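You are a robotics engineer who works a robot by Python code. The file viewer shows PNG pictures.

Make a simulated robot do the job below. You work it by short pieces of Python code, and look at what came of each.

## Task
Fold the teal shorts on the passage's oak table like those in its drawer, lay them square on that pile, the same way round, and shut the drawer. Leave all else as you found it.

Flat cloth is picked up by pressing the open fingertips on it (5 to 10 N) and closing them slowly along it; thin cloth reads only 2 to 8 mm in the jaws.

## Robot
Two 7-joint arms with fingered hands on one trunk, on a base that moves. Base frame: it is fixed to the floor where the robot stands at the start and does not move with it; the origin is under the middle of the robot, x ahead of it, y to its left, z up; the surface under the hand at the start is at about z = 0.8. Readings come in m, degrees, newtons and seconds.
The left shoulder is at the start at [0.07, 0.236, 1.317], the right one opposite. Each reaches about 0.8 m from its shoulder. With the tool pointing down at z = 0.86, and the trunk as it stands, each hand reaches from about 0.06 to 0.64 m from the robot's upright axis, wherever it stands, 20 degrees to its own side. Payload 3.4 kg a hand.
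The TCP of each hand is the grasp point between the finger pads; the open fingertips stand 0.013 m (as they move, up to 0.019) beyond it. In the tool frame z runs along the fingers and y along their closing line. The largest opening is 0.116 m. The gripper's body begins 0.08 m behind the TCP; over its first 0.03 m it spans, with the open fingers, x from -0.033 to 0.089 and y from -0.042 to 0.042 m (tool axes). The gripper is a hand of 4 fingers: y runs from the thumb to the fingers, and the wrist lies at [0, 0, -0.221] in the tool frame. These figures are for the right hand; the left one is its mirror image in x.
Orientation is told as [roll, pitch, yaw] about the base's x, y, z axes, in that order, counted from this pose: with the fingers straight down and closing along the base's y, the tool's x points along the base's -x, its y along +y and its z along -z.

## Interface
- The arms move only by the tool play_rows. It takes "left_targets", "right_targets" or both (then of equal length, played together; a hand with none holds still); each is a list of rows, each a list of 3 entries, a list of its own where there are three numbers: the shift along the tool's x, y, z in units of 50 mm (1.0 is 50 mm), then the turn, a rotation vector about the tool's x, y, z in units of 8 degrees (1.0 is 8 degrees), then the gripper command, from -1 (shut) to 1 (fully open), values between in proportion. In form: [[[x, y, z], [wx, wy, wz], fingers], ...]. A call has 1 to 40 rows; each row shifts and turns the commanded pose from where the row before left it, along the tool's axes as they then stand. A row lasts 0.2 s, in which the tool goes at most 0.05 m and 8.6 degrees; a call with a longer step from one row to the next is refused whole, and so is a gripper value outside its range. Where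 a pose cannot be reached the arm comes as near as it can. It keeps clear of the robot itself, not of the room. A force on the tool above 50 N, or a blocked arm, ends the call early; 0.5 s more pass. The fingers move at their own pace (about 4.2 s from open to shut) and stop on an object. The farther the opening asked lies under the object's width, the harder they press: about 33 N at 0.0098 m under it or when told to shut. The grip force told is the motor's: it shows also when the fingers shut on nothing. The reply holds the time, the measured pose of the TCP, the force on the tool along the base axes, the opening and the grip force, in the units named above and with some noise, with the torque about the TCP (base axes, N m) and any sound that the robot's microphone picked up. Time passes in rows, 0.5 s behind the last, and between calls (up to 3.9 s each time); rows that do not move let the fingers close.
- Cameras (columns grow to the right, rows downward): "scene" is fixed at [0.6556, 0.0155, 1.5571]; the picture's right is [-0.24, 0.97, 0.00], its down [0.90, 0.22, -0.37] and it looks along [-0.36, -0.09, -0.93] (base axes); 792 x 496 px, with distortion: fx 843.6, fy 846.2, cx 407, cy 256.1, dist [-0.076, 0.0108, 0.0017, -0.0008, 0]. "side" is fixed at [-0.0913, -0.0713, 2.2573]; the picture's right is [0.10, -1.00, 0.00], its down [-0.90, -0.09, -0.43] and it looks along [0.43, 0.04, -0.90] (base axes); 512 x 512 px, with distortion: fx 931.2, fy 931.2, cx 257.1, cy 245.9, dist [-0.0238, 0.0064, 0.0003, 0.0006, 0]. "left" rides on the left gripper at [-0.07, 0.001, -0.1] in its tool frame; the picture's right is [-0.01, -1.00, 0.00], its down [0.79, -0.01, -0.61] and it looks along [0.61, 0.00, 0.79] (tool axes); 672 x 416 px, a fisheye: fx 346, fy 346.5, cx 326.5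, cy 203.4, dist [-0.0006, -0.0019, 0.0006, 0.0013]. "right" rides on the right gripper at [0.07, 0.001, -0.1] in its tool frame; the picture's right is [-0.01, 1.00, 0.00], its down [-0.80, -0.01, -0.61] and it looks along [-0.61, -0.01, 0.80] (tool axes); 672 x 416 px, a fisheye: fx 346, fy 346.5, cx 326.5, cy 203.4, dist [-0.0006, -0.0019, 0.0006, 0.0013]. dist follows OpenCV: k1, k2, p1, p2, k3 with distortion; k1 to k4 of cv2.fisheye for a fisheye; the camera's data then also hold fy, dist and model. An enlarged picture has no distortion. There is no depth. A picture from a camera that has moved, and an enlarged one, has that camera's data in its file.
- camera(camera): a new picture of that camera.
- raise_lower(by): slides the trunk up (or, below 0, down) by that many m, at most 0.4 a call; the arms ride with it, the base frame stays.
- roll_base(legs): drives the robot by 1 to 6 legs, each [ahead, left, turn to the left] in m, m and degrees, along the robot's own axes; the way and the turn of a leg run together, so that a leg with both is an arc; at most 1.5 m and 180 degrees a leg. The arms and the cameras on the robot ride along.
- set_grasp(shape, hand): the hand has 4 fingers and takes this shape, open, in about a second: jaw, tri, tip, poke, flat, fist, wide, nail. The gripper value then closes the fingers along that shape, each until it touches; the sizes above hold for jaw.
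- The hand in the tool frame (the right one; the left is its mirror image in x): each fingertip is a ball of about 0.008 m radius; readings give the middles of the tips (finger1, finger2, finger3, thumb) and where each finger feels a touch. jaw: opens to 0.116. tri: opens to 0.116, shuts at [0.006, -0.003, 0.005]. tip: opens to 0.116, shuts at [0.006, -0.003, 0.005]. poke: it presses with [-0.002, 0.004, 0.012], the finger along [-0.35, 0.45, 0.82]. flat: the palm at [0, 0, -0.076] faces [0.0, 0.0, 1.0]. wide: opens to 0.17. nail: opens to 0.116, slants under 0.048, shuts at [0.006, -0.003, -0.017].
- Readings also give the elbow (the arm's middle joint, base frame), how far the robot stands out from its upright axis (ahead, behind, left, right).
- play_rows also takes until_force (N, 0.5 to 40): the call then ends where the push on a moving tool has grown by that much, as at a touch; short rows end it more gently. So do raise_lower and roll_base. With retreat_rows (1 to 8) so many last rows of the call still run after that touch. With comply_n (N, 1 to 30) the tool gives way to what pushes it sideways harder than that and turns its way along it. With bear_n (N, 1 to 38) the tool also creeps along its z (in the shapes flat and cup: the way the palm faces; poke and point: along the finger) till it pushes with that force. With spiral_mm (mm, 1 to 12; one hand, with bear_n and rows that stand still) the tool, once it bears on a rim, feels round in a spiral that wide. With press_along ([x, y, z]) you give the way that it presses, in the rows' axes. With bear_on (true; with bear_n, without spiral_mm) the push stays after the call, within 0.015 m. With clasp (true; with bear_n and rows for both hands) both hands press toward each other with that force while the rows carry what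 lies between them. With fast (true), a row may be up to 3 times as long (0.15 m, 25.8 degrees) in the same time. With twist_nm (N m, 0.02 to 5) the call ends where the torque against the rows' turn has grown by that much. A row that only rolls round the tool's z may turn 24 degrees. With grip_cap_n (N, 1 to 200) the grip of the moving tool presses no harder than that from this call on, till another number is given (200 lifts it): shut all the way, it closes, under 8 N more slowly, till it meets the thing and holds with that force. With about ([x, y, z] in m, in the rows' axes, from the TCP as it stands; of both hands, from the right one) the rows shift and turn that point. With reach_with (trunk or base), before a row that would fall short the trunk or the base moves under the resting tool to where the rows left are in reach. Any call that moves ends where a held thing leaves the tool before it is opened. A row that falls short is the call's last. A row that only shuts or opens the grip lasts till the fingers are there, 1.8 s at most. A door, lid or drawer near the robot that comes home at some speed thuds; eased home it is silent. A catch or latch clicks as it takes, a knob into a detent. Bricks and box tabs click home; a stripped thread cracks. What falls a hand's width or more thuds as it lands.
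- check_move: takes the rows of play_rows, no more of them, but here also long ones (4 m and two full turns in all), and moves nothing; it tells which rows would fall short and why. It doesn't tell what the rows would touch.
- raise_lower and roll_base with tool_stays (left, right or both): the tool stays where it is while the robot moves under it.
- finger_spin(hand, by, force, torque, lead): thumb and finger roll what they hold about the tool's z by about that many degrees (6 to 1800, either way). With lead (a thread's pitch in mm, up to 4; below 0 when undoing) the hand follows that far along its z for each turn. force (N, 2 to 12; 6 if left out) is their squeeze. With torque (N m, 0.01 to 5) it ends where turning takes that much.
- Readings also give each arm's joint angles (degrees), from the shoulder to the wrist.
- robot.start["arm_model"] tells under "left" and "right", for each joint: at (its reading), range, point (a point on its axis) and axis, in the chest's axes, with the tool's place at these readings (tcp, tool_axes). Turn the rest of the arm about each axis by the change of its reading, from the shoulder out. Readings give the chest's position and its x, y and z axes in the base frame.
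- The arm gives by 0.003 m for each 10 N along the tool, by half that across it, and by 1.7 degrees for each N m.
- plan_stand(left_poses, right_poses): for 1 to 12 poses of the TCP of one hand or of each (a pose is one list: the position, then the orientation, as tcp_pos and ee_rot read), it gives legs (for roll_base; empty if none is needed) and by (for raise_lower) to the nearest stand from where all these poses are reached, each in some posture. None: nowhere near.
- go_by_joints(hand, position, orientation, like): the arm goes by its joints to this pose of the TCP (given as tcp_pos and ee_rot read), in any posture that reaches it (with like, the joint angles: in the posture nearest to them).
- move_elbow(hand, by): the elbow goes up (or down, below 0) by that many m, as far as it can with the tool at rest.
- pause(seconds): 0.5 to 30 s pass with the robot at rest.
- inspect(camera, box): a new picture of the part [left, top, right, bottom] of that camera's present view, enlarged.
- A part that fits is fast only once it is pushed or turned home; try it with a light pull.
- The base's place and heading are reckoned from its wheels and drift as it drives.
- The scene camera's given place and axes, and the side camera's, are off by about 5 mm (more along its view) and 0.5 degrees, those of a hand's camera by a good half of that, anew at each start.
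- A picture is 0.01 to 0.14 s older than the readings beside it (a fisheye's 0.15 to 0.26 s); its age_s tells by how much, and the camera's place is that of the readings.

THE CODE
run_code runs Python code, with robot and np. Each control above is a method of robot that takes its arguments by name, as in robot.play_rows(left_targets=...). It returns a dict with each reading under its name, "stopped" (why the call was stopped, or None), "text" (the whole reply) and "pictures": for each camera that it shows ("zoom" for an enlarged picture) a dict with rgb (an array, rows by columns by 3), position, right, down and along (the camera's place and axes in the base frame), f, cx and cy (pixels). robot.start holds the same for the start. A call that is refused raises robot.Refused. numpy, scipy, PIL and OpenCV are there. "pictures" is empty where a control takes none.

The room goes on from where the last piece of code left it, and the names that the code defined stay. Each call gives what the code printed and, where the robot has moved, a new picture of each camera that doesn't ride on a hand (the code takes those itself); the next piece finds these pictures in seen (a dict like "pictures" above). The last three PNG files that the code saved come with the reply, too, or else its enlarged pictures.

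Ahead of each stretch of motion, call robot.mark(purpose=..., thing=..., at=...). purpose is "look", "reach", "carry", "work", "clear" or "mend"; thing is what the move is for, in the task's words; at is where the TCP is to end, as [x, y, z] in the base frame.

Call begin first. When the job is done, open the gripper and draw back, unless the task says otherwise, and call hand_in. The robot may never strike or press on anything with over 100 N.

Request:
begin()

```text
The code runs in /workdir/runs/start0.
t: 0.0
left_tcp_pos: [0.4636, 0.198, 0.9472]
left_ee_rot: [0.0, 0.1, 0.1]
left_wrist_force: [0.0, 0.0, 0.0]
left_wrist_torque: [0.0, 0.0, 0.0]
left_width: 0.116
left_grasp_force: 0.1
left_shape: jaw
left_fingertips: [[-0.0189, 0.0659, 0.005], [0.0186, 0.066, 0.0049], [0.0191, -0.0664, 0.0048], [-0.0188, -0.0667, 0.0053]]
left_joint angles: [17.6, 4.2, -9.8, 98.8, 7.6, -115.4, 101.4]
left_elbow: [0.18, 0.251, 1.065]
right_tcp_pos: [0.472, -0.2226, 0.9846]
right_ee_rot: [0.0, 0.0, 0.0]
right_wrist_force: [0.0, 0.0, 0.0]
right_wrist_torque: [0.0, 0.0, 0.0]
right_width: 0.116
right_grasp_force: 0.1
right_shape: jaw
right_fingertips: [[0.0193, 0.0654, 0.0046], [-0.0185, 0.0661, 0.0051], [-0.0187, -0.0656, 0.0055], [0.0191, -0.0653, 0.0047]]
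right_joint angles: [42.6, 43.0, -48.7, 100.4, -121.7, 99.4, 132.3]
right_elbow: [0.2289, -0.407, 1.172]
trunk travel left (down, up): [-0.824, 0.116]
robot x, y, heading: [-0.003, -0.0022, 0.2]
stands out: [0.56, 0.26, 0.3, 0.48]
chest position: [0.0034, -0.0006, 1.3171]
chest axes: [[1.0, 0.0, -0.0026], [0.0, 1.0, 0.0005], [0.0026, -0.0005, 1.0]]
at 0 s; pictures: scene, side
```

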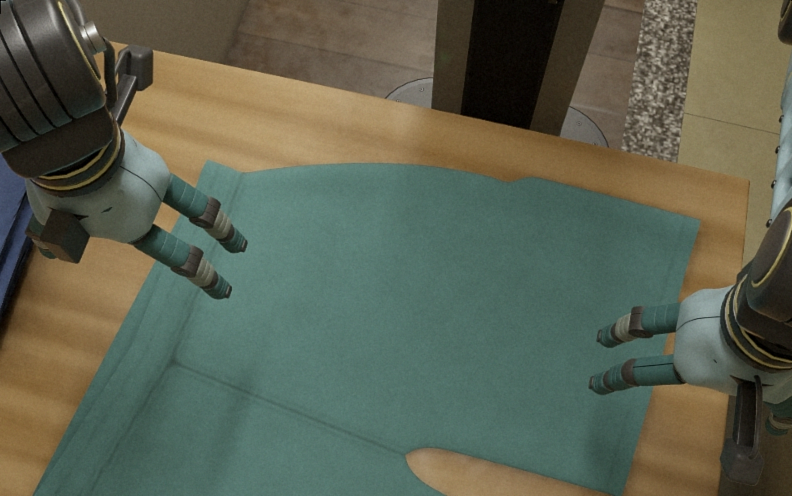

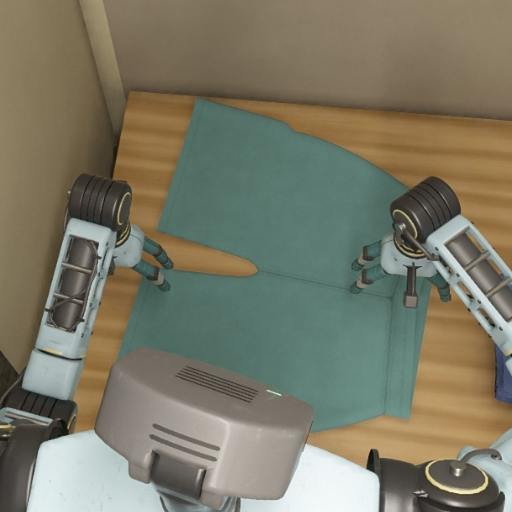

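```python
from PIL import Image
import cv2
print(robot.start.keys())
print(robot.start['arm_model'])
def save(p,name,scale=1):
    im=Image.fromarray(np.asarray(p['rgb']).astype(np.uint8))
    if scale!=1: im=im.resize((int(im.width*scale),int(im.height*scale)),Image.LANCZOS)
    im.save(name)
P={}
for c in ['left','right','side','scene']:
    r=robot.camera(camera=c); P[c]=r['pictures'][c]
    print({k:v for k,v in P[c].items() if k!='rgb'})
save(P['left'],'l.png',1.6);save(P['right'],'r.png',1.6);save(P['side'],'s.png',2)
```

```text
dict_keys(['stopped', 'text', 't', 'left_tcp_pos', 'left_ee_rot', 'left_wrist_force', 'left_wrist_torque', 'left_width', 'left_grasp_force', 'left_shape', 'left_fingertips', 'left_joint angles', 'left_elbow', 'right_tcp_pos', 'right_ee_rot', 'right_wrist_force', 'right_wrist_torque', 'right_width', 'right_grasp_force', 'right_shape', 'right_fingertips', 'right_joint angles', 'right_elbow', 'trunk travel left (down, up)', 'robot x, y, heading', 'stands out', 'chest position', 'chest axes', 'pictures', 'arm_model'])
{'left': {'at': [17.62, 4.2, -9.76, 98.8, 7.63, -115.36, 101.44], 'range': [[-66.0, 170.0], [-23.0, 147.0], [-147.0, 147.0], [2.0, 144.0], [-164.0, 164.0], [-115.0, 115.0], [-172.0, 172.0]], 'point': [[0.0666, 0.1698, 0.0002], [0.0666, 0.2367, 0.0001], [0.0916, 0.2427, -0.0778], [0.1768, 0.2518, -0.2513], [0.2755, 0.2358, -0.2351], [0.4581, 0.1991, -0.1462], [0.4582, 0.199, -0.2012]], 'axis': [[0.0, -1.0, 0.0005], [0.9523, 0.0001, 0.3052], [-0.3043, -0.0727, 0.9498], [-0.1394, -0.9829, -0.1199], [-0.8847, 0.1781, -0.4309], [-0.1972, -0.9804, -0.0002], [-0.0028, 0.0004, 1.0]], 'slides': [False, False, False, False, False, False, False], 'tcp': [0.4587, 0.199, -0.3676], 'tool_axes': [[-1.0, -0.001, -0.0027], [-0.001, 1.0, -0.0004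], [0.0028, -0.0004, -1.0]]}, 'right': {'at': [42.62, 43.04, -48.72, 100.4, -121.68, 99.44, 132.27], 'range': [[-66.0, 170.0], [-23.0, 147.0], [-147.0, 147.0], [2.0, 144.0], [-164.0, 164.0], [-115.0, 115.0], [-172.0, 172.0]], 'point': [[0.0666, -0.1685, 0.0003], [0.0666, -0.2354, 0.0004], [0.1073, -0.2915, -0.0436], [0.2262, -0.4064, -0.1442], [0.3153, -0.3584, -0.1428], [0.4659, -0.2215, -0.1084], [0.4661, -0.2215, -0.1634]], 'axis': [[0.0, -1.0, 0.0005], [-0.7341, -0.0003, -0.679], [0.4963, -0.6828, -0.5362], [0.2459, -0.4818, 0.8411], [0.7294, 0.6635, 0.1668], [-0.6724, 0.7401, -0.0038], [0.0046, -0.0009, -1.0]], 'slides': [False, False, False, False, False, False, False], 'tcp': [0.4669, -0.2217, -0.3298], 'tool_axes': [[-1.0, 0.0002, -0.0046], [0.0002, 1.0, -0.0009], [0.0046, -0.0009, -1.0]]}}
{'position': array([0.5337, 0.1965, 1.0461]), 'right': array([ 0.0099, -0.9999, -0.001 ]), 'down': array([-0.7935, -0.0085,  0.6085]), 'along': array([-0.6085, -0.0052, -0.7935]), 'f': 346.0, 'cx': 326.5, 'cy': 203.4, 'fy': 346.5, 'dist': array([-0.0006, -0.0019,  0.0006,  0.0013]), 'model': 'fisheye', 'age_s': 0.171}
{'position': array([ 0.402 , -0.2213,  1.0833]), 'right': array([9.3e-03, 1.0e+00, 2.0e-04]), 'down': array([ 0.795 , -0.0076,  0.6065]), 'along': array([ 0.6065, -0.0055, -0.795 ]), 'f': 346.0, 'cx': 326.5, 'cy': 203.4, 'fy': 346.5, 'dist': array([-0.0006, -0.0019,  0.0006,  0.0013]), 'model': 'fisheye', 'age_s': 0.222}
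{'position': array([-0.0913, -0.0713,  2.2573]), 'right': array([ 0.0986, -0.9951,  0.    ]), 'down': array([-0.8986, -0.0891, -0.4296]), 'along': array([ 0.4275,  0.0424, -0.903 ]), 'f': 931.2, 'cx': 257.1, 'cy': 245.9, 'fy': 931.2, 'dist': array([-0.0238,  0.0064,  0.0003,  0.0006,  0.    ]), 'model': 'radial', 'age_s': 0.118}
{'position': array([0.6556, 0.0155, 1.5571]), 'right': array([-0.2406,  0.9706,  0.    ]), 'down': array([ 0.9033,  0.2239, -0.366 ]), 'along': array([-0.3552, -0.088 , -0.9306]), 'f': 843.6, 'cx': 407.0, 'cy': 256.1, 'fy': 846.2, 'dist': array([-0.076 ,  0.0108,  0.0017, -0.0008,  0.    ]), 'model': 'radial', 'age_s': 0.063}
at 0 s; pictures: l.png, r.png, s.png
```

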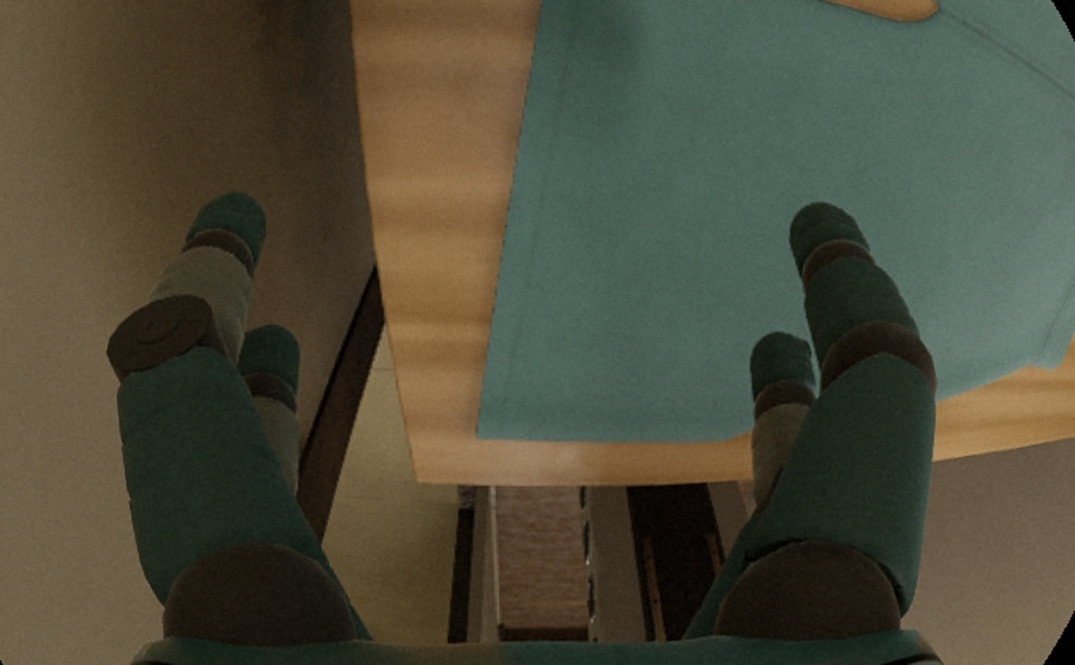

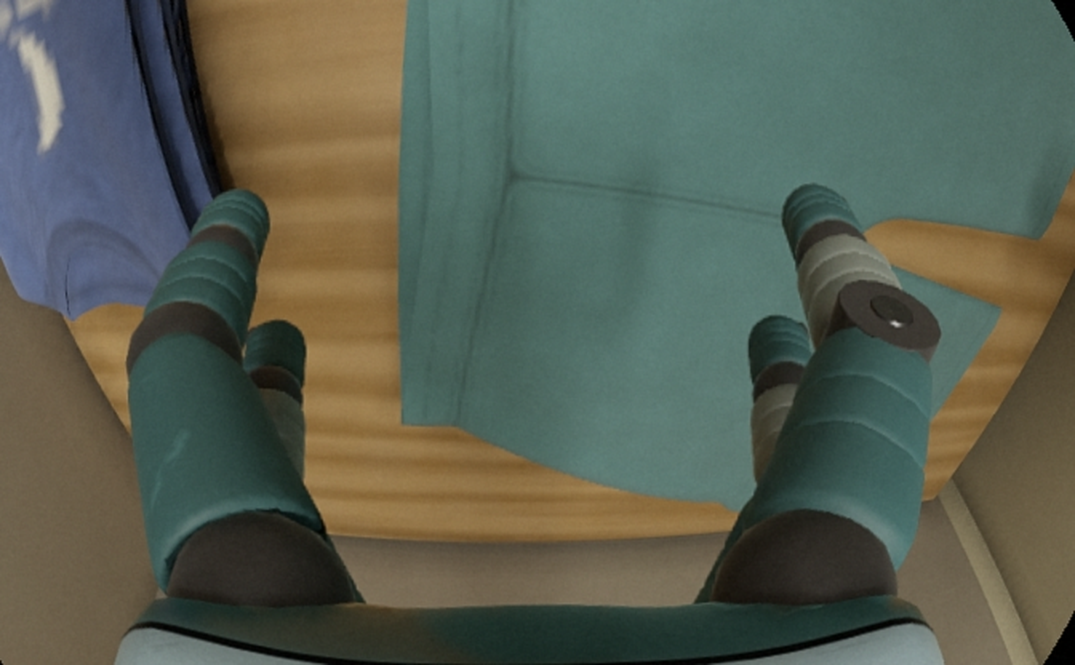

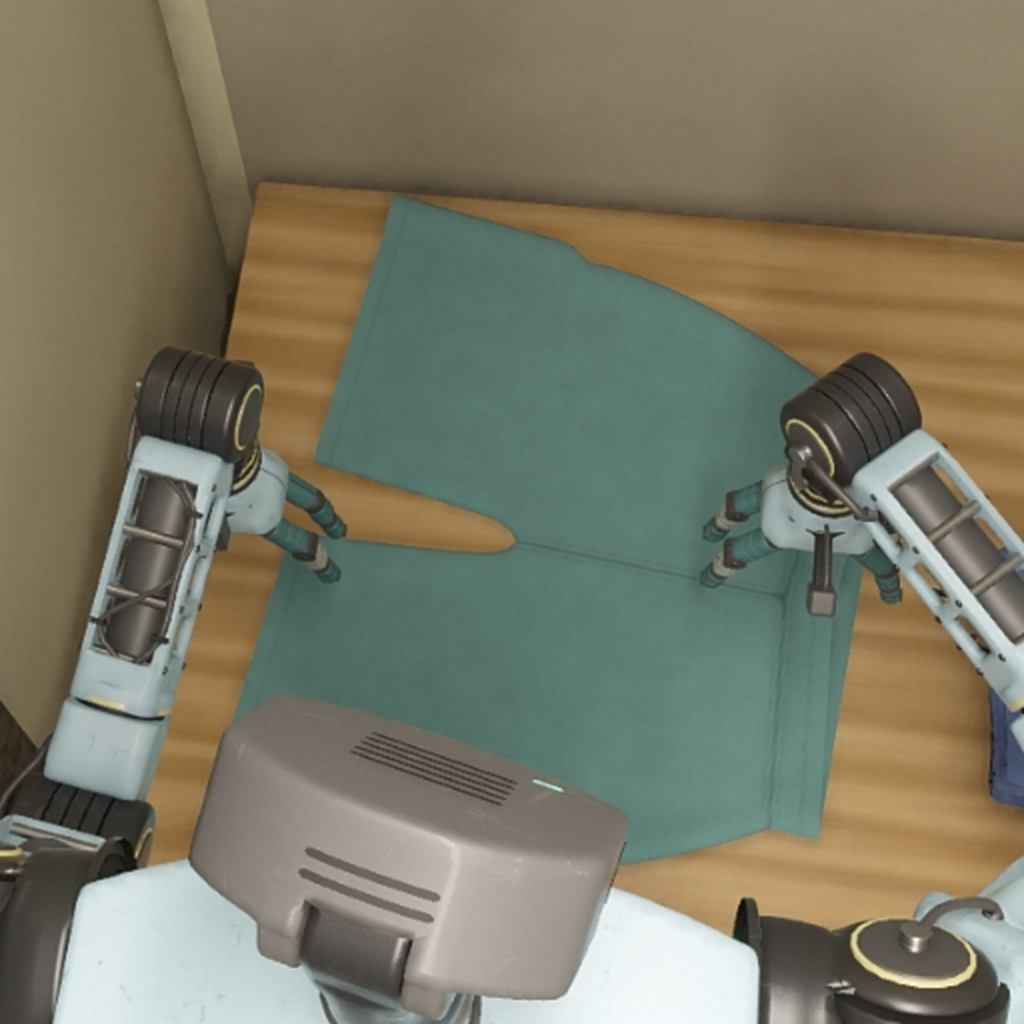

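```python
from scipy.spatial.transform import Rotation as Rot
def Kmat(p): return np.array([[p['f'],0,p['cx']],[0,p.get('fy',p['f']),p['cy']],[0,0,1.]])
def axes(p):
    M=np.array([p['right'],p['down'],p['along']],float)
    U,_,V=np.linalg.svd(M); return U@V
def rays(p,uv):
    uv=np.asarray(uv,float).reshape(-1,1,2)
    m=p.get('model',None)
    if m=='fisheye':
        K=Kmat(p); xy=(uv.reshape(-1,2)-[K[0,2],K[1,2]])/[K[0,0],K[1,1]]
        td=np.linalg.norm(xy,axis=1); t=td.copy(); k=p['dist']
        for _ in range(10): t=td/(1+k[0]*t**2+k[1]*t**4+k[2]*t**6+k[3]*t**8)
        d=np.c_[xy/np.maximum(td,1e-9)[:,None]*np.sin(t)[:,None],np.cos(t)]
    else:
        dist=p.get('dist',None)
        n=cv2.undistortPoints(uv,Kmat(p),None if dist is None else np.asarray(dist,float)).reshape(-1,2)
        d=np.c_[n,np.ones(len(n))]
    d=d@axes(p); return d/np.linalg.norm(d,axis=1)[:,None]
def onz(p,uv,z):
    d=rays(p,uv); o=np.asarray(p['position']); return o+d*((z-o[2])/d[:,2])[:,None]
def onplane(p,uv,n,c):
    d=rays(p,uv); o=np.asarray(p['position']); n=np.asarray(n,float); return o+d*((c-o@n)/(d@n))[:,None]
def proj(p,X):
    X=np.asarray(X,float).reshape(-1,3); c=(X-np.asarray(p['position']))@axes(p).T
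    K=Kmat(p)
    if p.get('model',None)=='fisheye':
        r=np.hypot(c[:,0],c[:,1]); t=np.arctan2(r,c[:,2]); k=p['dist']
        td=t*(1+k[0]*t**2+k[1]*t**4+k[2]*t**6+k[3]*t**8)
        xy=c[:,:2]/np.maximum(r,1e-9)[:,None]*td[:,None]
    else:
        x=c[:,0]/c[:,2];y=c[:,1]/c[:,2]
        d=p.get('dist',None)
        if d is None: xy=np.c_[x,y]
        else:
            r2=x*x+y*y; f=1+d[0]*r2+d[1]*r2**2+d[4]*r2**3
            xy=np.c_[x*f+2*d[2]*x*y+d[3]*(r2+2*x*x), y*f+d[2]*(r2+2*y*y)+2*d[3]*x*y]
    return xy*[K[0,0],K[1,1]]+[K[0,2],K[1,2]]
def tri(obs):
    A=np.zeros((3,3));b=np.zeros(3);L=[]
    for p,uv in obs:
        d=rays(p,[uv])[0];o=np.asarray(p['position']);M=np.eye(3)-np.outer(d,d);A+=M;b+=M@o;L.append((M,o))
    X=np.linalg.solve(A,b); return X,[round(float(np.linalg.norm(M@(X-o))),4) for M,o in L]
def ortho(p,z,xr,yr,res=0.001,grid=0.05):
    # picture: up = +x, left = +y
    xs=np.arange(xr[1],xr[0],-res); ys=np.arange(yr[1],yr[0],-res)
    Y,X=np.meshgrid(ys,xs); Pn=np.c_[X.ravel(),Y.ravel(),np.full(X.size,z)]
    uv=proj(p,Pn); 
    c=(Pn-np.asarray(p['position']))@axes(p).T
    if p.get('model')!='fisheye': uv[(c[:,2]<=0)|(np.hypot(c[:,0],c[:,1])>1.0*c[:,2])]=-10
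    uv=uv.astype(np.float32).reshape(*X.shape,2)
    im=cv2.remap(np.asarray(p['rgb']).astype(np.uint8),uv[...,0],uv[...,1],cv2.INTER_CUBIC).copy()
    if grid:
        ov=im.copy()
        for x in np.arange(np.ceil(xr[0]/grid)*grid,xr[1],grid):
            r=int(round((xr[1]-x)/res)); cv2.line(ov,(0,r),(im.shape[1],r),(255,255,255),1); cv2.putText(im,'%.2f'%x,(2,r-2),0,0.4,(255,255,0),1);cv2.putText(ov,'%.2f'%x,(2,r-2),0,0.4,(255,255,0),1)
        for y in np.arange(np.ceil(yr[0]/grid)*grid,yr[1],grid):
            c_=int(round((yr[1]-y)/res)); cv2.line(ov,(c_,0),(c_,im.shape[0]),(255,255,255),1); cv2.putText(im,'%.2f'%y,(c_+2,12),0,0.4,(255,255,0),1);cv2.putText(ov,'%.2f'%y,(c_+2,12),0,0.4,(255,255,0),1)
        im=cv2.addWeighted(im,0.8,ov,0.2,0)
    return im
np.set_printoptions(precision=4,suppress=True,linewidth=150)
print('crotch',tri([(P['scene'],(405,456)),(P['side'],(258,270.5)),(P['left'],(940/1.6,8/1.6)),(P['right'],(866/1.6,233/1.6))]))
print('waist near',tri([(P['scene'],(208,160)),(P['side'],(409.5,418.5))]))
print('waist mid',tri([(P['scene'],(174,361)),(P['side'],(392,298)),(P['right'],(513/1.6,177/1.6))]))
print('hem near',tri([(P['scene'],(700,220)),(P['left'],(477/1.6,437/1.6))]))
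print('table corner',tri([(P['scene'],(750,181)),(P['left'],(417/1.6,482/1.6))]))
Image.fromarray(ortho(P['side'],0.8,(0.1,1.0),(-0.6,0.5))).save('a.png')
Image.fromarray(ortho(P['scene'],0.8,(0.1,1.0),(-0.6,0.5))).save('b.png')
Image.fromarray(ortho(P['right'],0.8,(0.1,1.0),(-0.8,0.3))).save('c.png')
```

```text
crotch (array([ 0.5471, -0.008 ,  0.8065]), [0.0062, 0.0026, 0.0013, 0.0077])
waist near (array([ 0.3172, -0.2739,  0.808 ]), [0.0003, 0.0003])
waist mid (array([ 0.5183, -0.2343,  0.8078]), [0.004, 0.0045, 0.0084])
hem near (array([0.2613, 0.2193, 0.8073]), [0.0047, 0.0047])
table corner (array([0.2055, 0.2657, 0.8053]), [0.0052, 0.0052])
at 0 s; pictures: a.png, b.png, c.png
```

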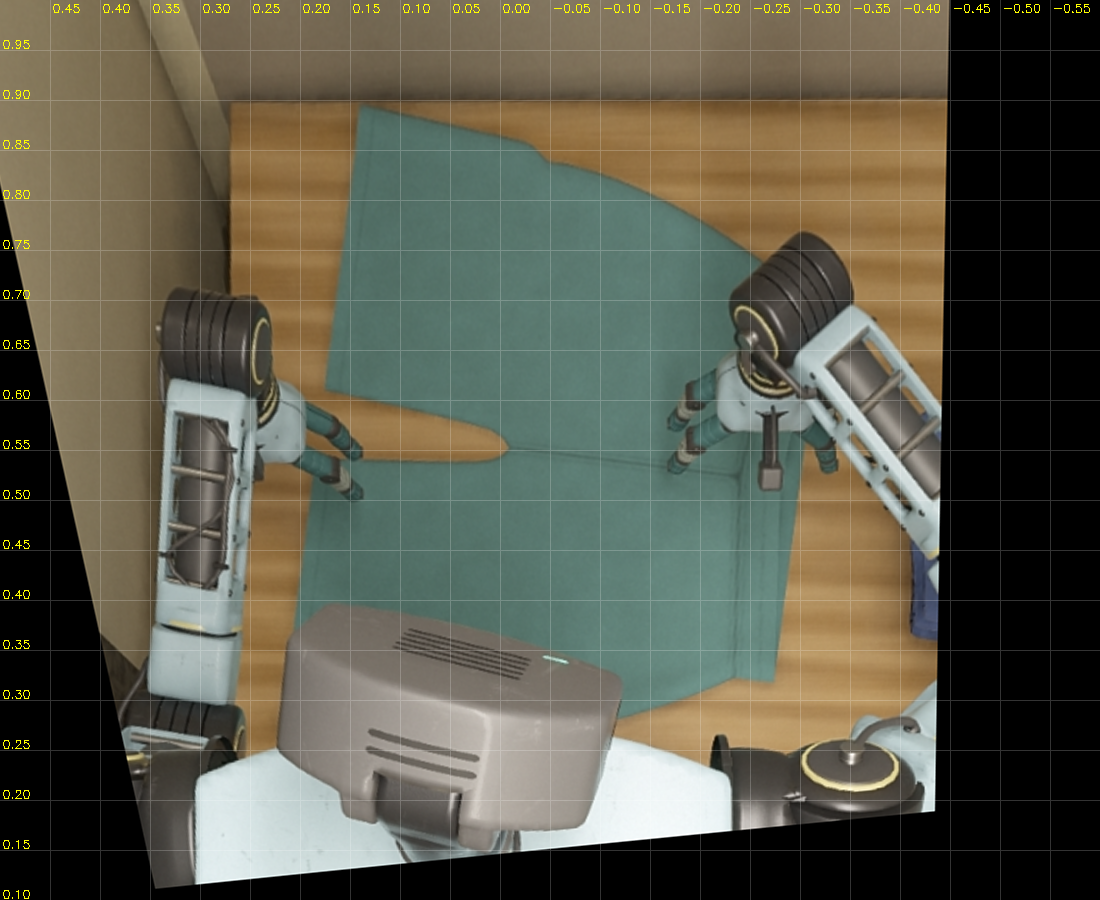

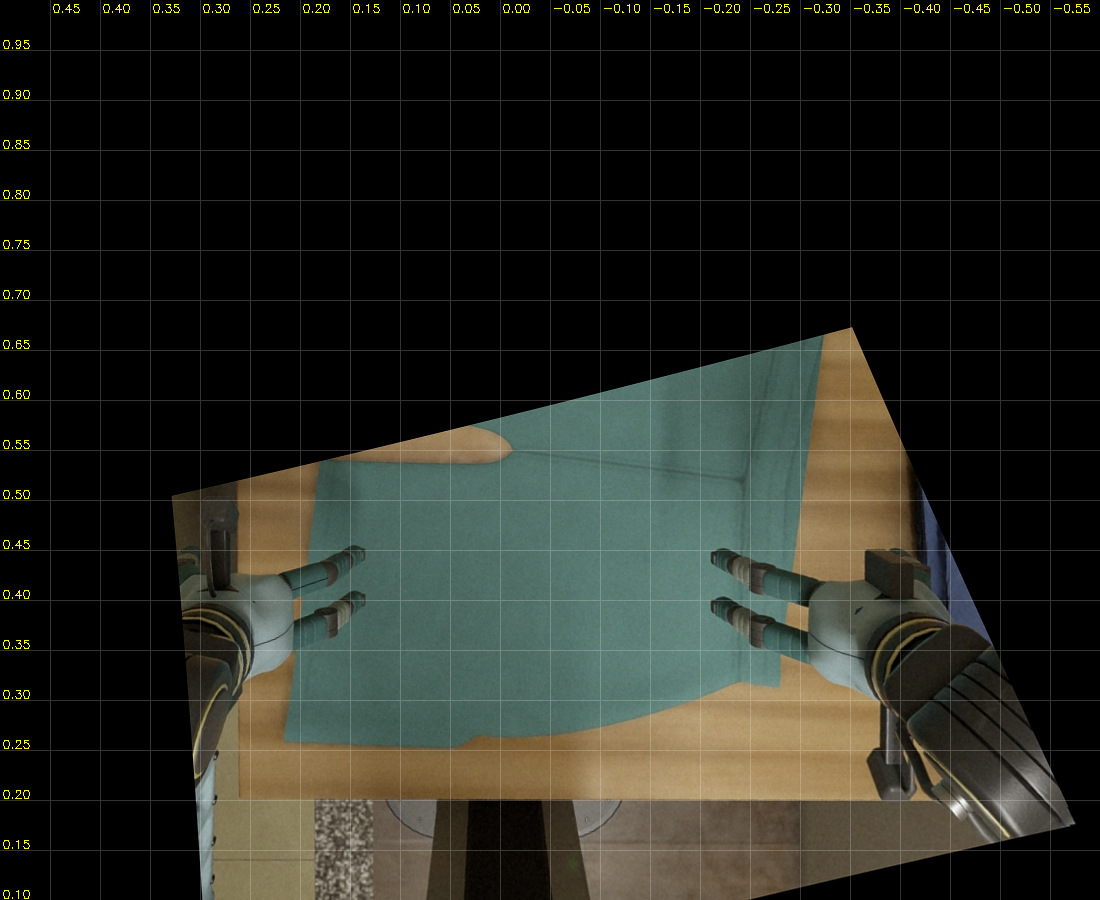

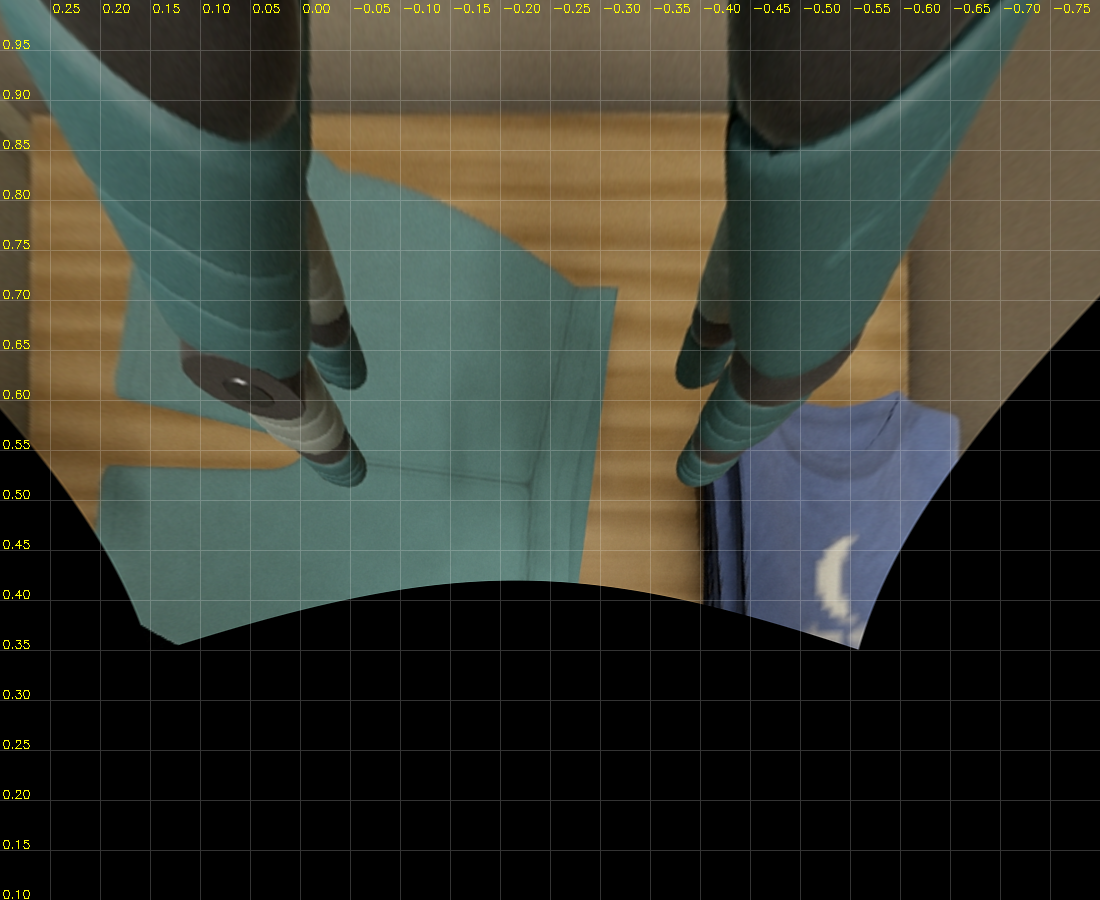

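```python
r=robot.inspect(camera='scene',box=[100,0,792,220]); z1=r['pictures']['zoom']; save(z1,'a.png')
r=robot.inspect(camera='left',box=[150,230,672,416]); z2=r['pictures']['zoom']; 
im=np.clip((z2['rgb']/255.)**0.6*255,0,255).astype(np.uint8); Image.fromarray(im).save('b.png')
print({k:v for k,v in z2.items() if k!='rgb'})
Image.fromarray(np.hstack([ortho(P['scene'],0.0,(-1.2,0.6),(-1.2,0.8),0.003,0.2),ortho(P['left'],0.0,(-1.2,0.6),(-1.2,0.8),0.003,0.2)])).save('c.png')
```

```text
{'position': array([0.5337, 0.1965, 1.0461]), 'right': array([ 0.0099, -0.9999, -0.001 ]), 'down': array([-0.7935, -0.0085,  0.6085]), 'along': array([-0.6085, -0.0052, -0.7935]), 'f': 240.0, 'cx': 157.3, 'cy': 157.3, 'age_s': 0.171}
at 0 s; pictures: a.png, b.png, c.png
```

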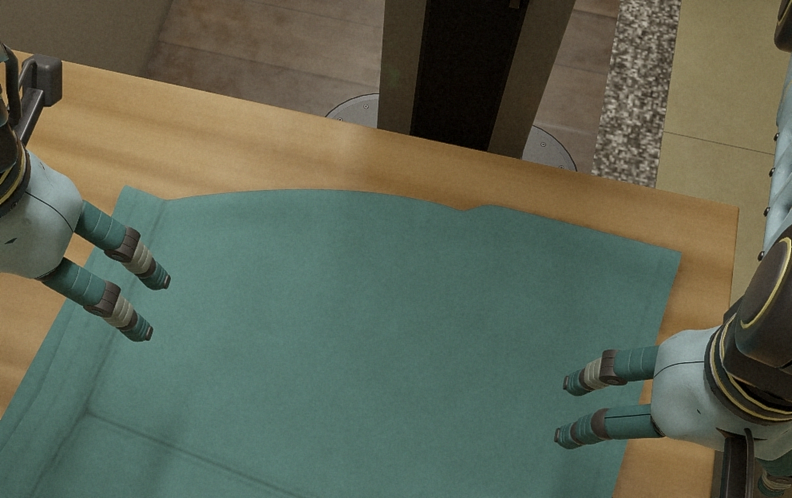

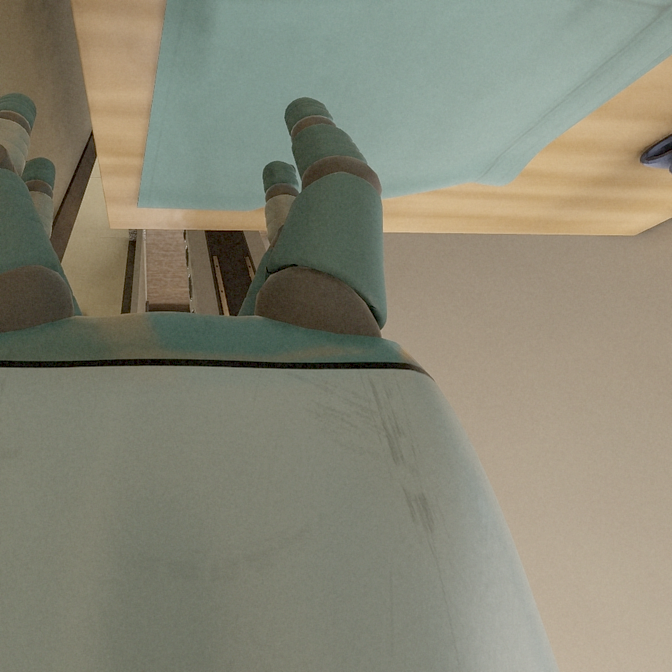

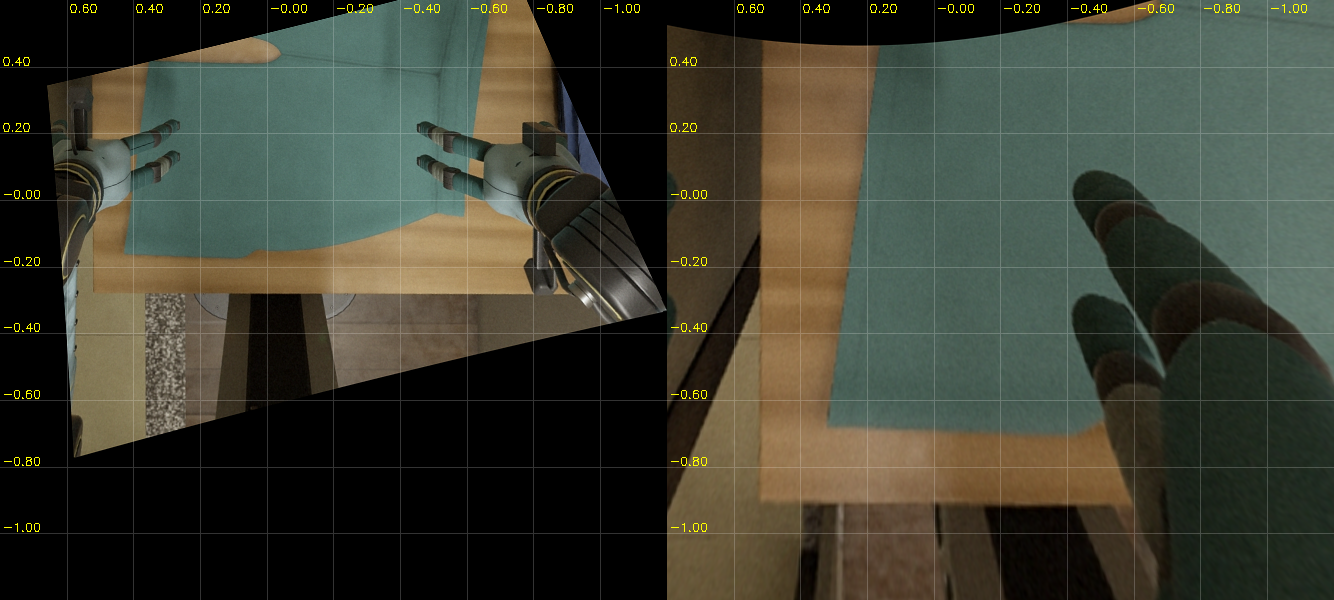

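```python
print(onz(P['left'],[(530/1.6,627/1.6),(466/1.6,508/1.6),(485/1.6,508/1.6)],0))
robot.mark(purpose='reach',thing='drawer',at=[-0.03,-0.22,0.985])
r=robot.roll_base(legs=[[-0.5,0,0]]); print(r['text']); last=r
def cams(names=('left','right')):
    out={}
    for c in names:
        out[c]=robot.camera(camera=c)['pictures'][c]
    return out
def savg(p,name,scale=1.6,g=0.75,flip=False):
    im=np.clip((np.asarray(p['rgb'])/255.)**g*255,0,255).astype(np.uint8)
    if flip: im=im[::-1,::-1]
    im=Image.fromarray(np.ascontiguousarray(im)); im=im.resize((int(im.width*scale),int(im.height*scale)),Image.LANCZOS); im.save(name)
P1=cams(); savg(P1['left'],'l.png'); savg(P1['right'],'r.png')
```

```text
[[-2.1433  0.1335  0.    ]
 [-1.0439  0.3718  0.    ]
 [-1.041   0.3075  0.    ]]
t: 3.4
left_tcp_pos: [-0.0412, 0.1971, 0.9476]
left_ee_rot: [0.1, 0.1, 0.2]
left_wrist_force: [0.4, 0.2, 0.1]
left_wrist_torque: [-0.04, 0.06, 0.0]
left_width: 0.116
left_grasp_force: 0.1
left_shape: jaw
left_fingertips: [[-0.0189, 0.0659, 0.005], [0.0186, 0.066, 0.0049], [0.0191, -0.0664, 0.0048], [-0.0188, -0.0667, 0.0053]]
left_joint angles: [17.6, 4.2, -9.8, 98.8, 7.6, -115.4, 101.4]
left_elbow: [-0.324, 0.25, 1.065]
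right_tcp_pos: [-0.032, -0.2239, 0.9852]
right_ee_rot: [0.0, 0.0, 0.1]
right_wrist_force: [0.1, -0.3, 0.3]
right_wrist_torque: [0.05, 0.0, -0.01]
right_width: 0.116
right_grasp_force: 0.0
right_shape: jaw
right_fingertips: [[0.0193, 0.0654, 0.0046], [-0.0185, 0.0661, 0.0051], [-0.0187, -0.0656, 0.0055], [0.0191, -0.0653, 0.0047]]
right_joint angles: [42.6, 43.1, -48.7, 100.4, -121.6, 99.5, 132.2]
right_elbow: [-0.273, -0.409, 1.172]
trunk travel left (down, up): [-0.824, 0.116]
robot x, y, heading: [-0.5031, 0.0001, 0.1]
stands out: [0.56, 0.26, 0.3, 0.48]
chest position: [-0.5012, -0.0026, 1.3171]
chest axes: [[1.0, 0.0024, -0.0015], [-0.0024, 1.0, 0.0005], [0.0015, -0.0005, 1.0]]
at 3 s; pictures: scene, side, l.png, r.png
```

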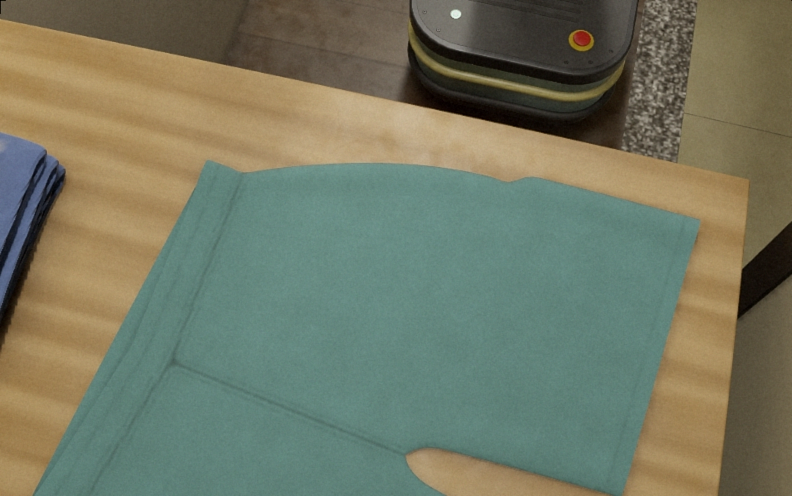

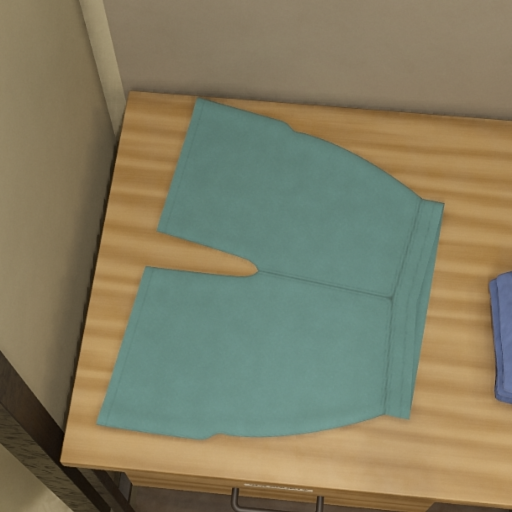

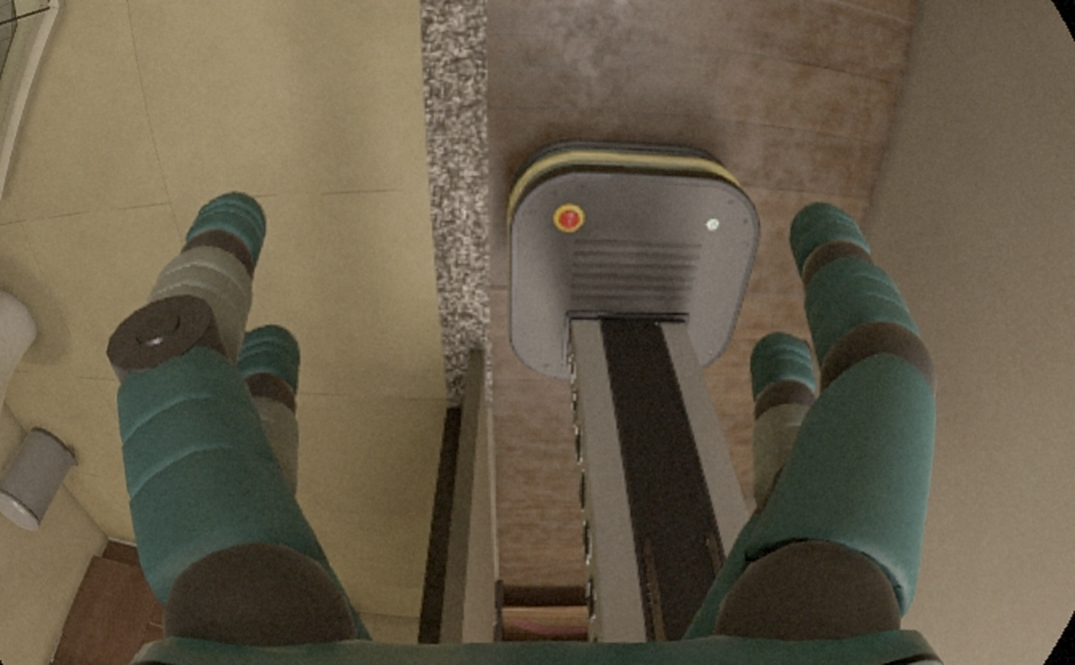

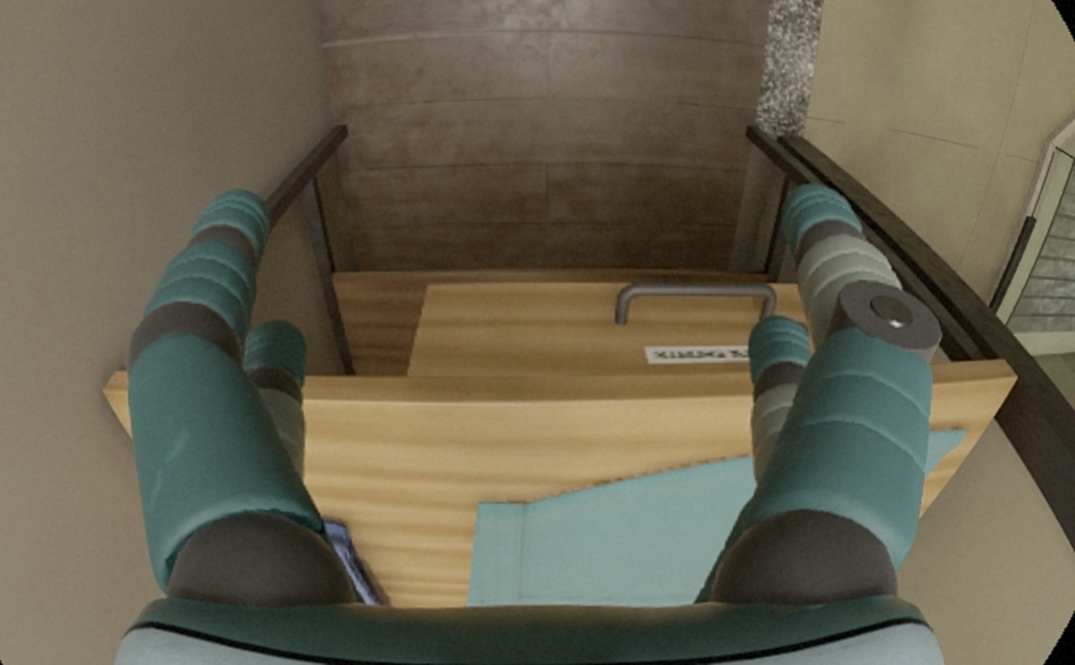

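```python
S1={k:v for k,v in seen.items()}
r=robot.inspect(camera='right',box=[240,130,560,290]); zr=r['pictures']['zoom']; savg(zr,'a.png',1.5,0.8,flip=False)
print({k:v for k,v in zr.items() if k!='rgb'}, zr['rgb'].shape)
r=robot.inspect(camera='side',box=[200,400,360,512]); zs=r['pictures']['zoom']; savg(zs,'b.png',1.5,0.8)
print({k:v for k,v in zs.items() if k!='rgb'}, zs['rgb'].shape)
r=robot.inspect(camera='side',box=[0,330,182,512]); zs2=r['pictures']['zoom']; savg(zs2,'c.png',1.5,0.7)
print({k:v for k,v in zs2.items() if k!='rgb'}, zs2['rgb'].shape)
```

```text
{'position': array([-0.1021, -0.2227,  1.084 ]), 'right': array([0.0071, 1.    , 0.0008]), 'down': array([ 0.795 , -0.0061,  0.6065]), 'along': array([ 0.6065, -0.0036, -0.795 ]), 'f': 620.3, 'cx': 161.7, 'cy': 320.7, 'age_s': 0.223} (672, 672, 3)
{'position': array([-0.0913, -0.0713,  2.2573]), 'right': array([ 0.0986, -0.9951,  0.    ]), 'down': array([-0.8986, -0.0891, -0.4296]), 'along': array([ 0.4275,  0.0424, -0.903 ]), 'f': 2973.6, 'cx': 182.8, 'cy': -348.6, 'age_s': 0.12} (512, 512, 3)
{'position': array([-0.0913, -0.0713,  2.2573]), 'right': array([ 0.0986, -0.9951,  0.    ]), 'down': array([-0.8986, -0.0891, -0.4296]), 'along': array([ 0.4275,  0.0424, -0.903 ]), 'f': 2604.2, 'cx': 722.0, 'cy': -235.1, 'age_s': 0.12} (512, 512, 3)
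at 3 s; pictures: a.png, b.png, c.png
```

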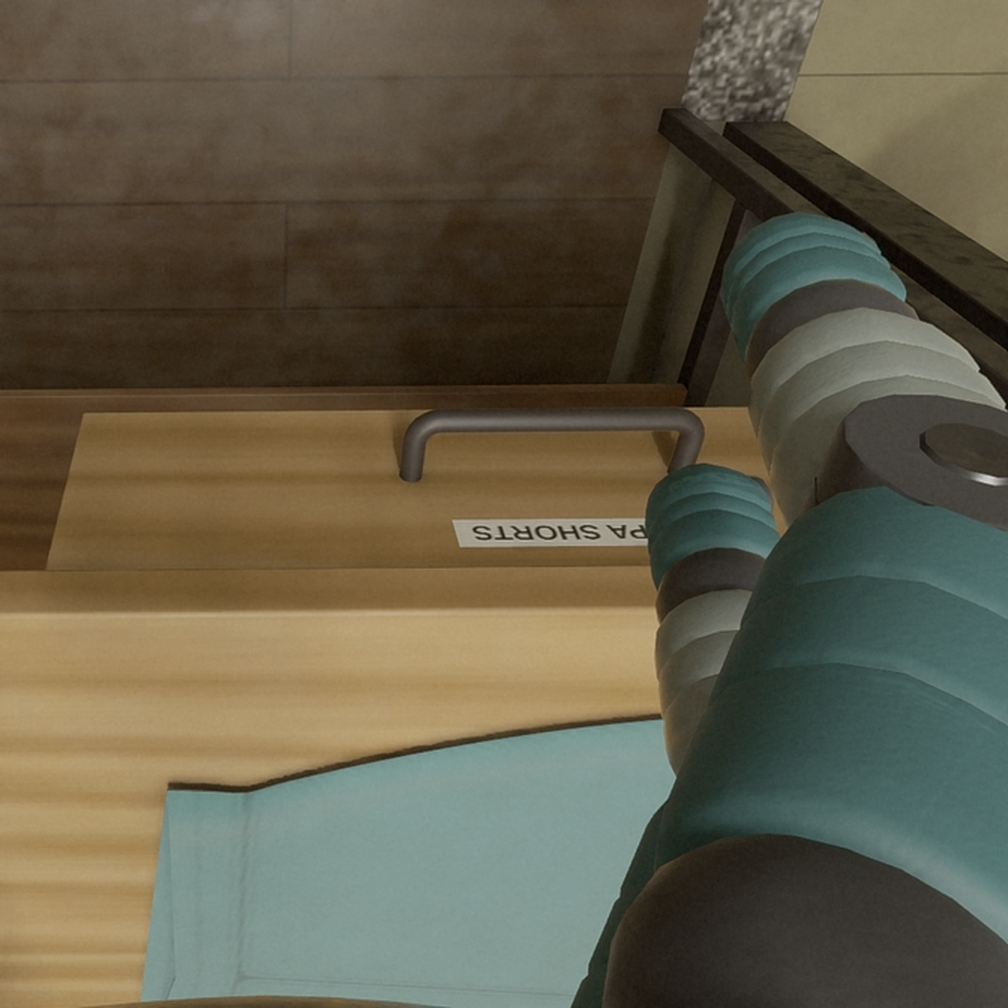

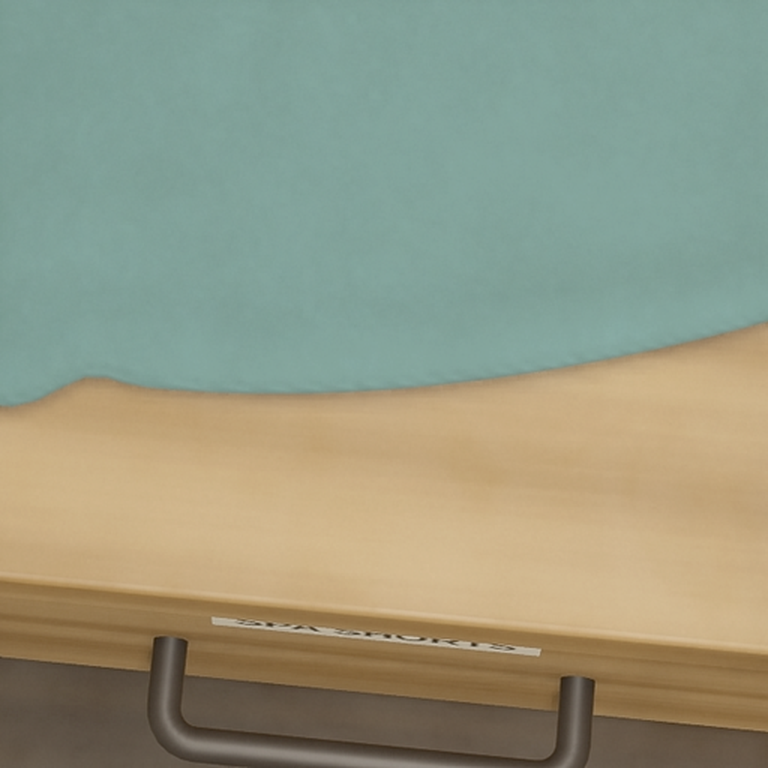

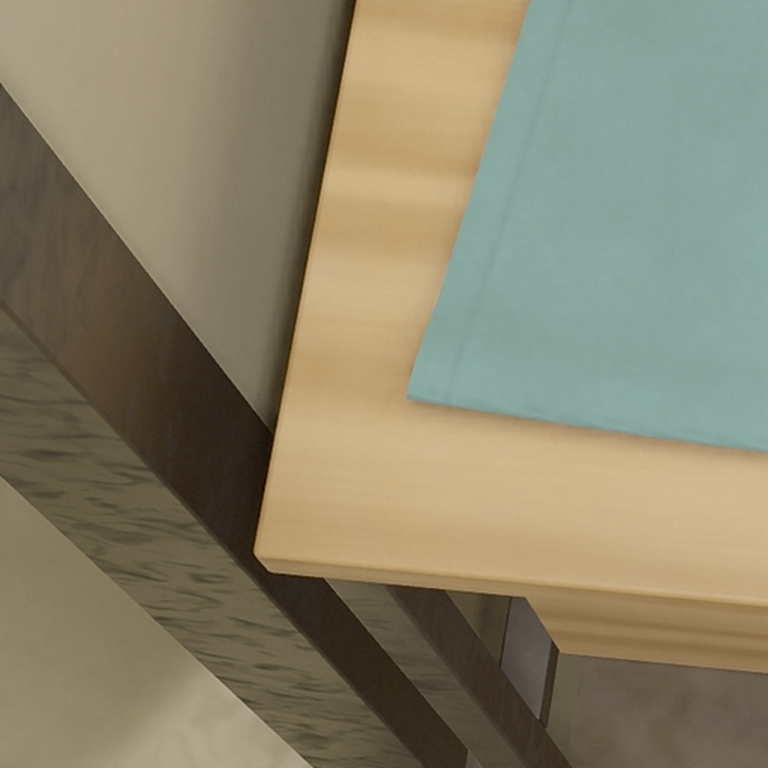

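```python
s=1/1.5
A=lambda x,y:(x*s,y*s)
print('right foot',tri([(zr,A(410,476)),(zs,A(577,680))]))
print('left foot',tri([(zr,A(678,470)),(zs,A(170,640))]))
print('label right-bottom',tri([(zr,A(452,520)),(zs,A(540,657))]))
print('right bend',tri([(zr,A(419,424)),(zs,A(565,770))]))
print('left bend',tri([(zr,A(692,422)),(zs,A(175,735))]))
print('drawer front corner R',tri([(zr,A(83,413)),(S1['side'],(425,511))]))
for x in (0.2,0.21,0.22):
    print(x,onplane(zr,[A(83,413),A(410,476),A(48,568),A(452,520),A(457,547),A(300,569),A(300,614)],[1,0,0],x))
    print(onplane(zs2,[A(560,652)],[1,0,0],x))
print('floor pts',onz(zr,[A(660,130),A(682,110),A(725,122),A(783,121),A(707,0),A(820,0)],0))
print('right wall floor',onz(P1['right'],[(322/1.6,30/1.6),(333/1.6,120/1.6),(345/1.6,127/1.6)],0))
print('left cam floor',onz(P1['left'],np.array([(470,348),(483,348),(447,408),(463,408),(487,100),(425,100),(912,30),(872,190),(540,587)])/1.6,0))
Image.fromarray(ortho(S1['side'],0.806,(0.1,1.0),(-0.6,0.5))).save('a.png')
```

```text
right foot (array([ 0.2013, -0.141 ,  0.6874]), [0.0068, 0.0068])
left foot (array([ 0.1978, -0.0004,  0.6913]), [0.0077, 0.0077])
label right-bottom (array([ 0.2   , -0.1259,  0.7263]), [0.0071, 0.0071])
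right bend (array([ 0.1709, -0.139 ,  0.6836]), [0.0071, 0.0071])
left bend (array([ 0.1641, -0.0055,  0.6976]), [0.0085, 0.0085])
drawer front corner R (array([ 0.215 , -0.3294,  0.5974]), [0.0054, 0.0054])
0.2 [[ 0.2    -0.3191  0.6205]
 [ 0.2    -0.1344  0.6844]
 [ 0.2    -0.3176  0.7556]
 [ 0.2    -0.1185  0.7216]
 [ 0.2    -0.1198  0.7422]
 [ 0.2    -0.1972  0.7573]
 [ 0.2    -0.1987  0.787 ]]
[[0.2    0.1715 0.6457]]
0.21 [[ 0.21   -0.3223  0.6051]
 [ 0.21   -0.1315  0.6712]
 [ 0.21   -0.3207  0.7447]
 [ 0.21   -0.1151  0.7096]
 [ 0.21   -0.1164  0.7309]
 [ 0.21   -0.1964  0.7465]
 [ 0.21   -0.1979  0.7772]]
[[0.21   0.1799 0.5904]]
0.22 [[ 0.22   -0.3255  0.5898]
 [ 0.22   -0.1286  0.658 ]
 [ 0.22   -0.3238  0.7338]
 [ 0.22   -0.1116  0.6976]
 [ 0.22   -0.113   0.7196]
 [ 0.22   -0.1955  0.7357]
 [ 0.22   -0.1971  0.7674]]
[[0.22   0.1882 0.535 ]]
floor pts [[0.2259 0.251  0.    ]
 [0.2041 0.27   0.    ]
 [0.2176 0.3223 0.    ]
 [0.217  0.3877 0.    ]
 [0.0926 0.2651 0.    ]
 [0.0934 0.3839 0.    ]]
right wall floor [[-0.0011 -0.613   0.    ]
 [ 0.1908 -0.6137  0.    ]
 [ 0.2084 -0.5896  0.    ]]
left cam floor [[-0.8452  0.3158  0.    ]
 [-0.8447  0.2836  0.    ]
 [-1.06    0.3898  0.    ]
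 [-1.0586  0.3456  0.    ]
 [-0.2357  0.2613  0.    ]
 [-0.2333  0.3805  0.    ]
 [ 0.0182 -0.6209  0.    ]
 [-0.3684 -0.616   0.    ]
 [-2.1659  0.0955  0.    ]]
at 3 s; pictures: a.png
```

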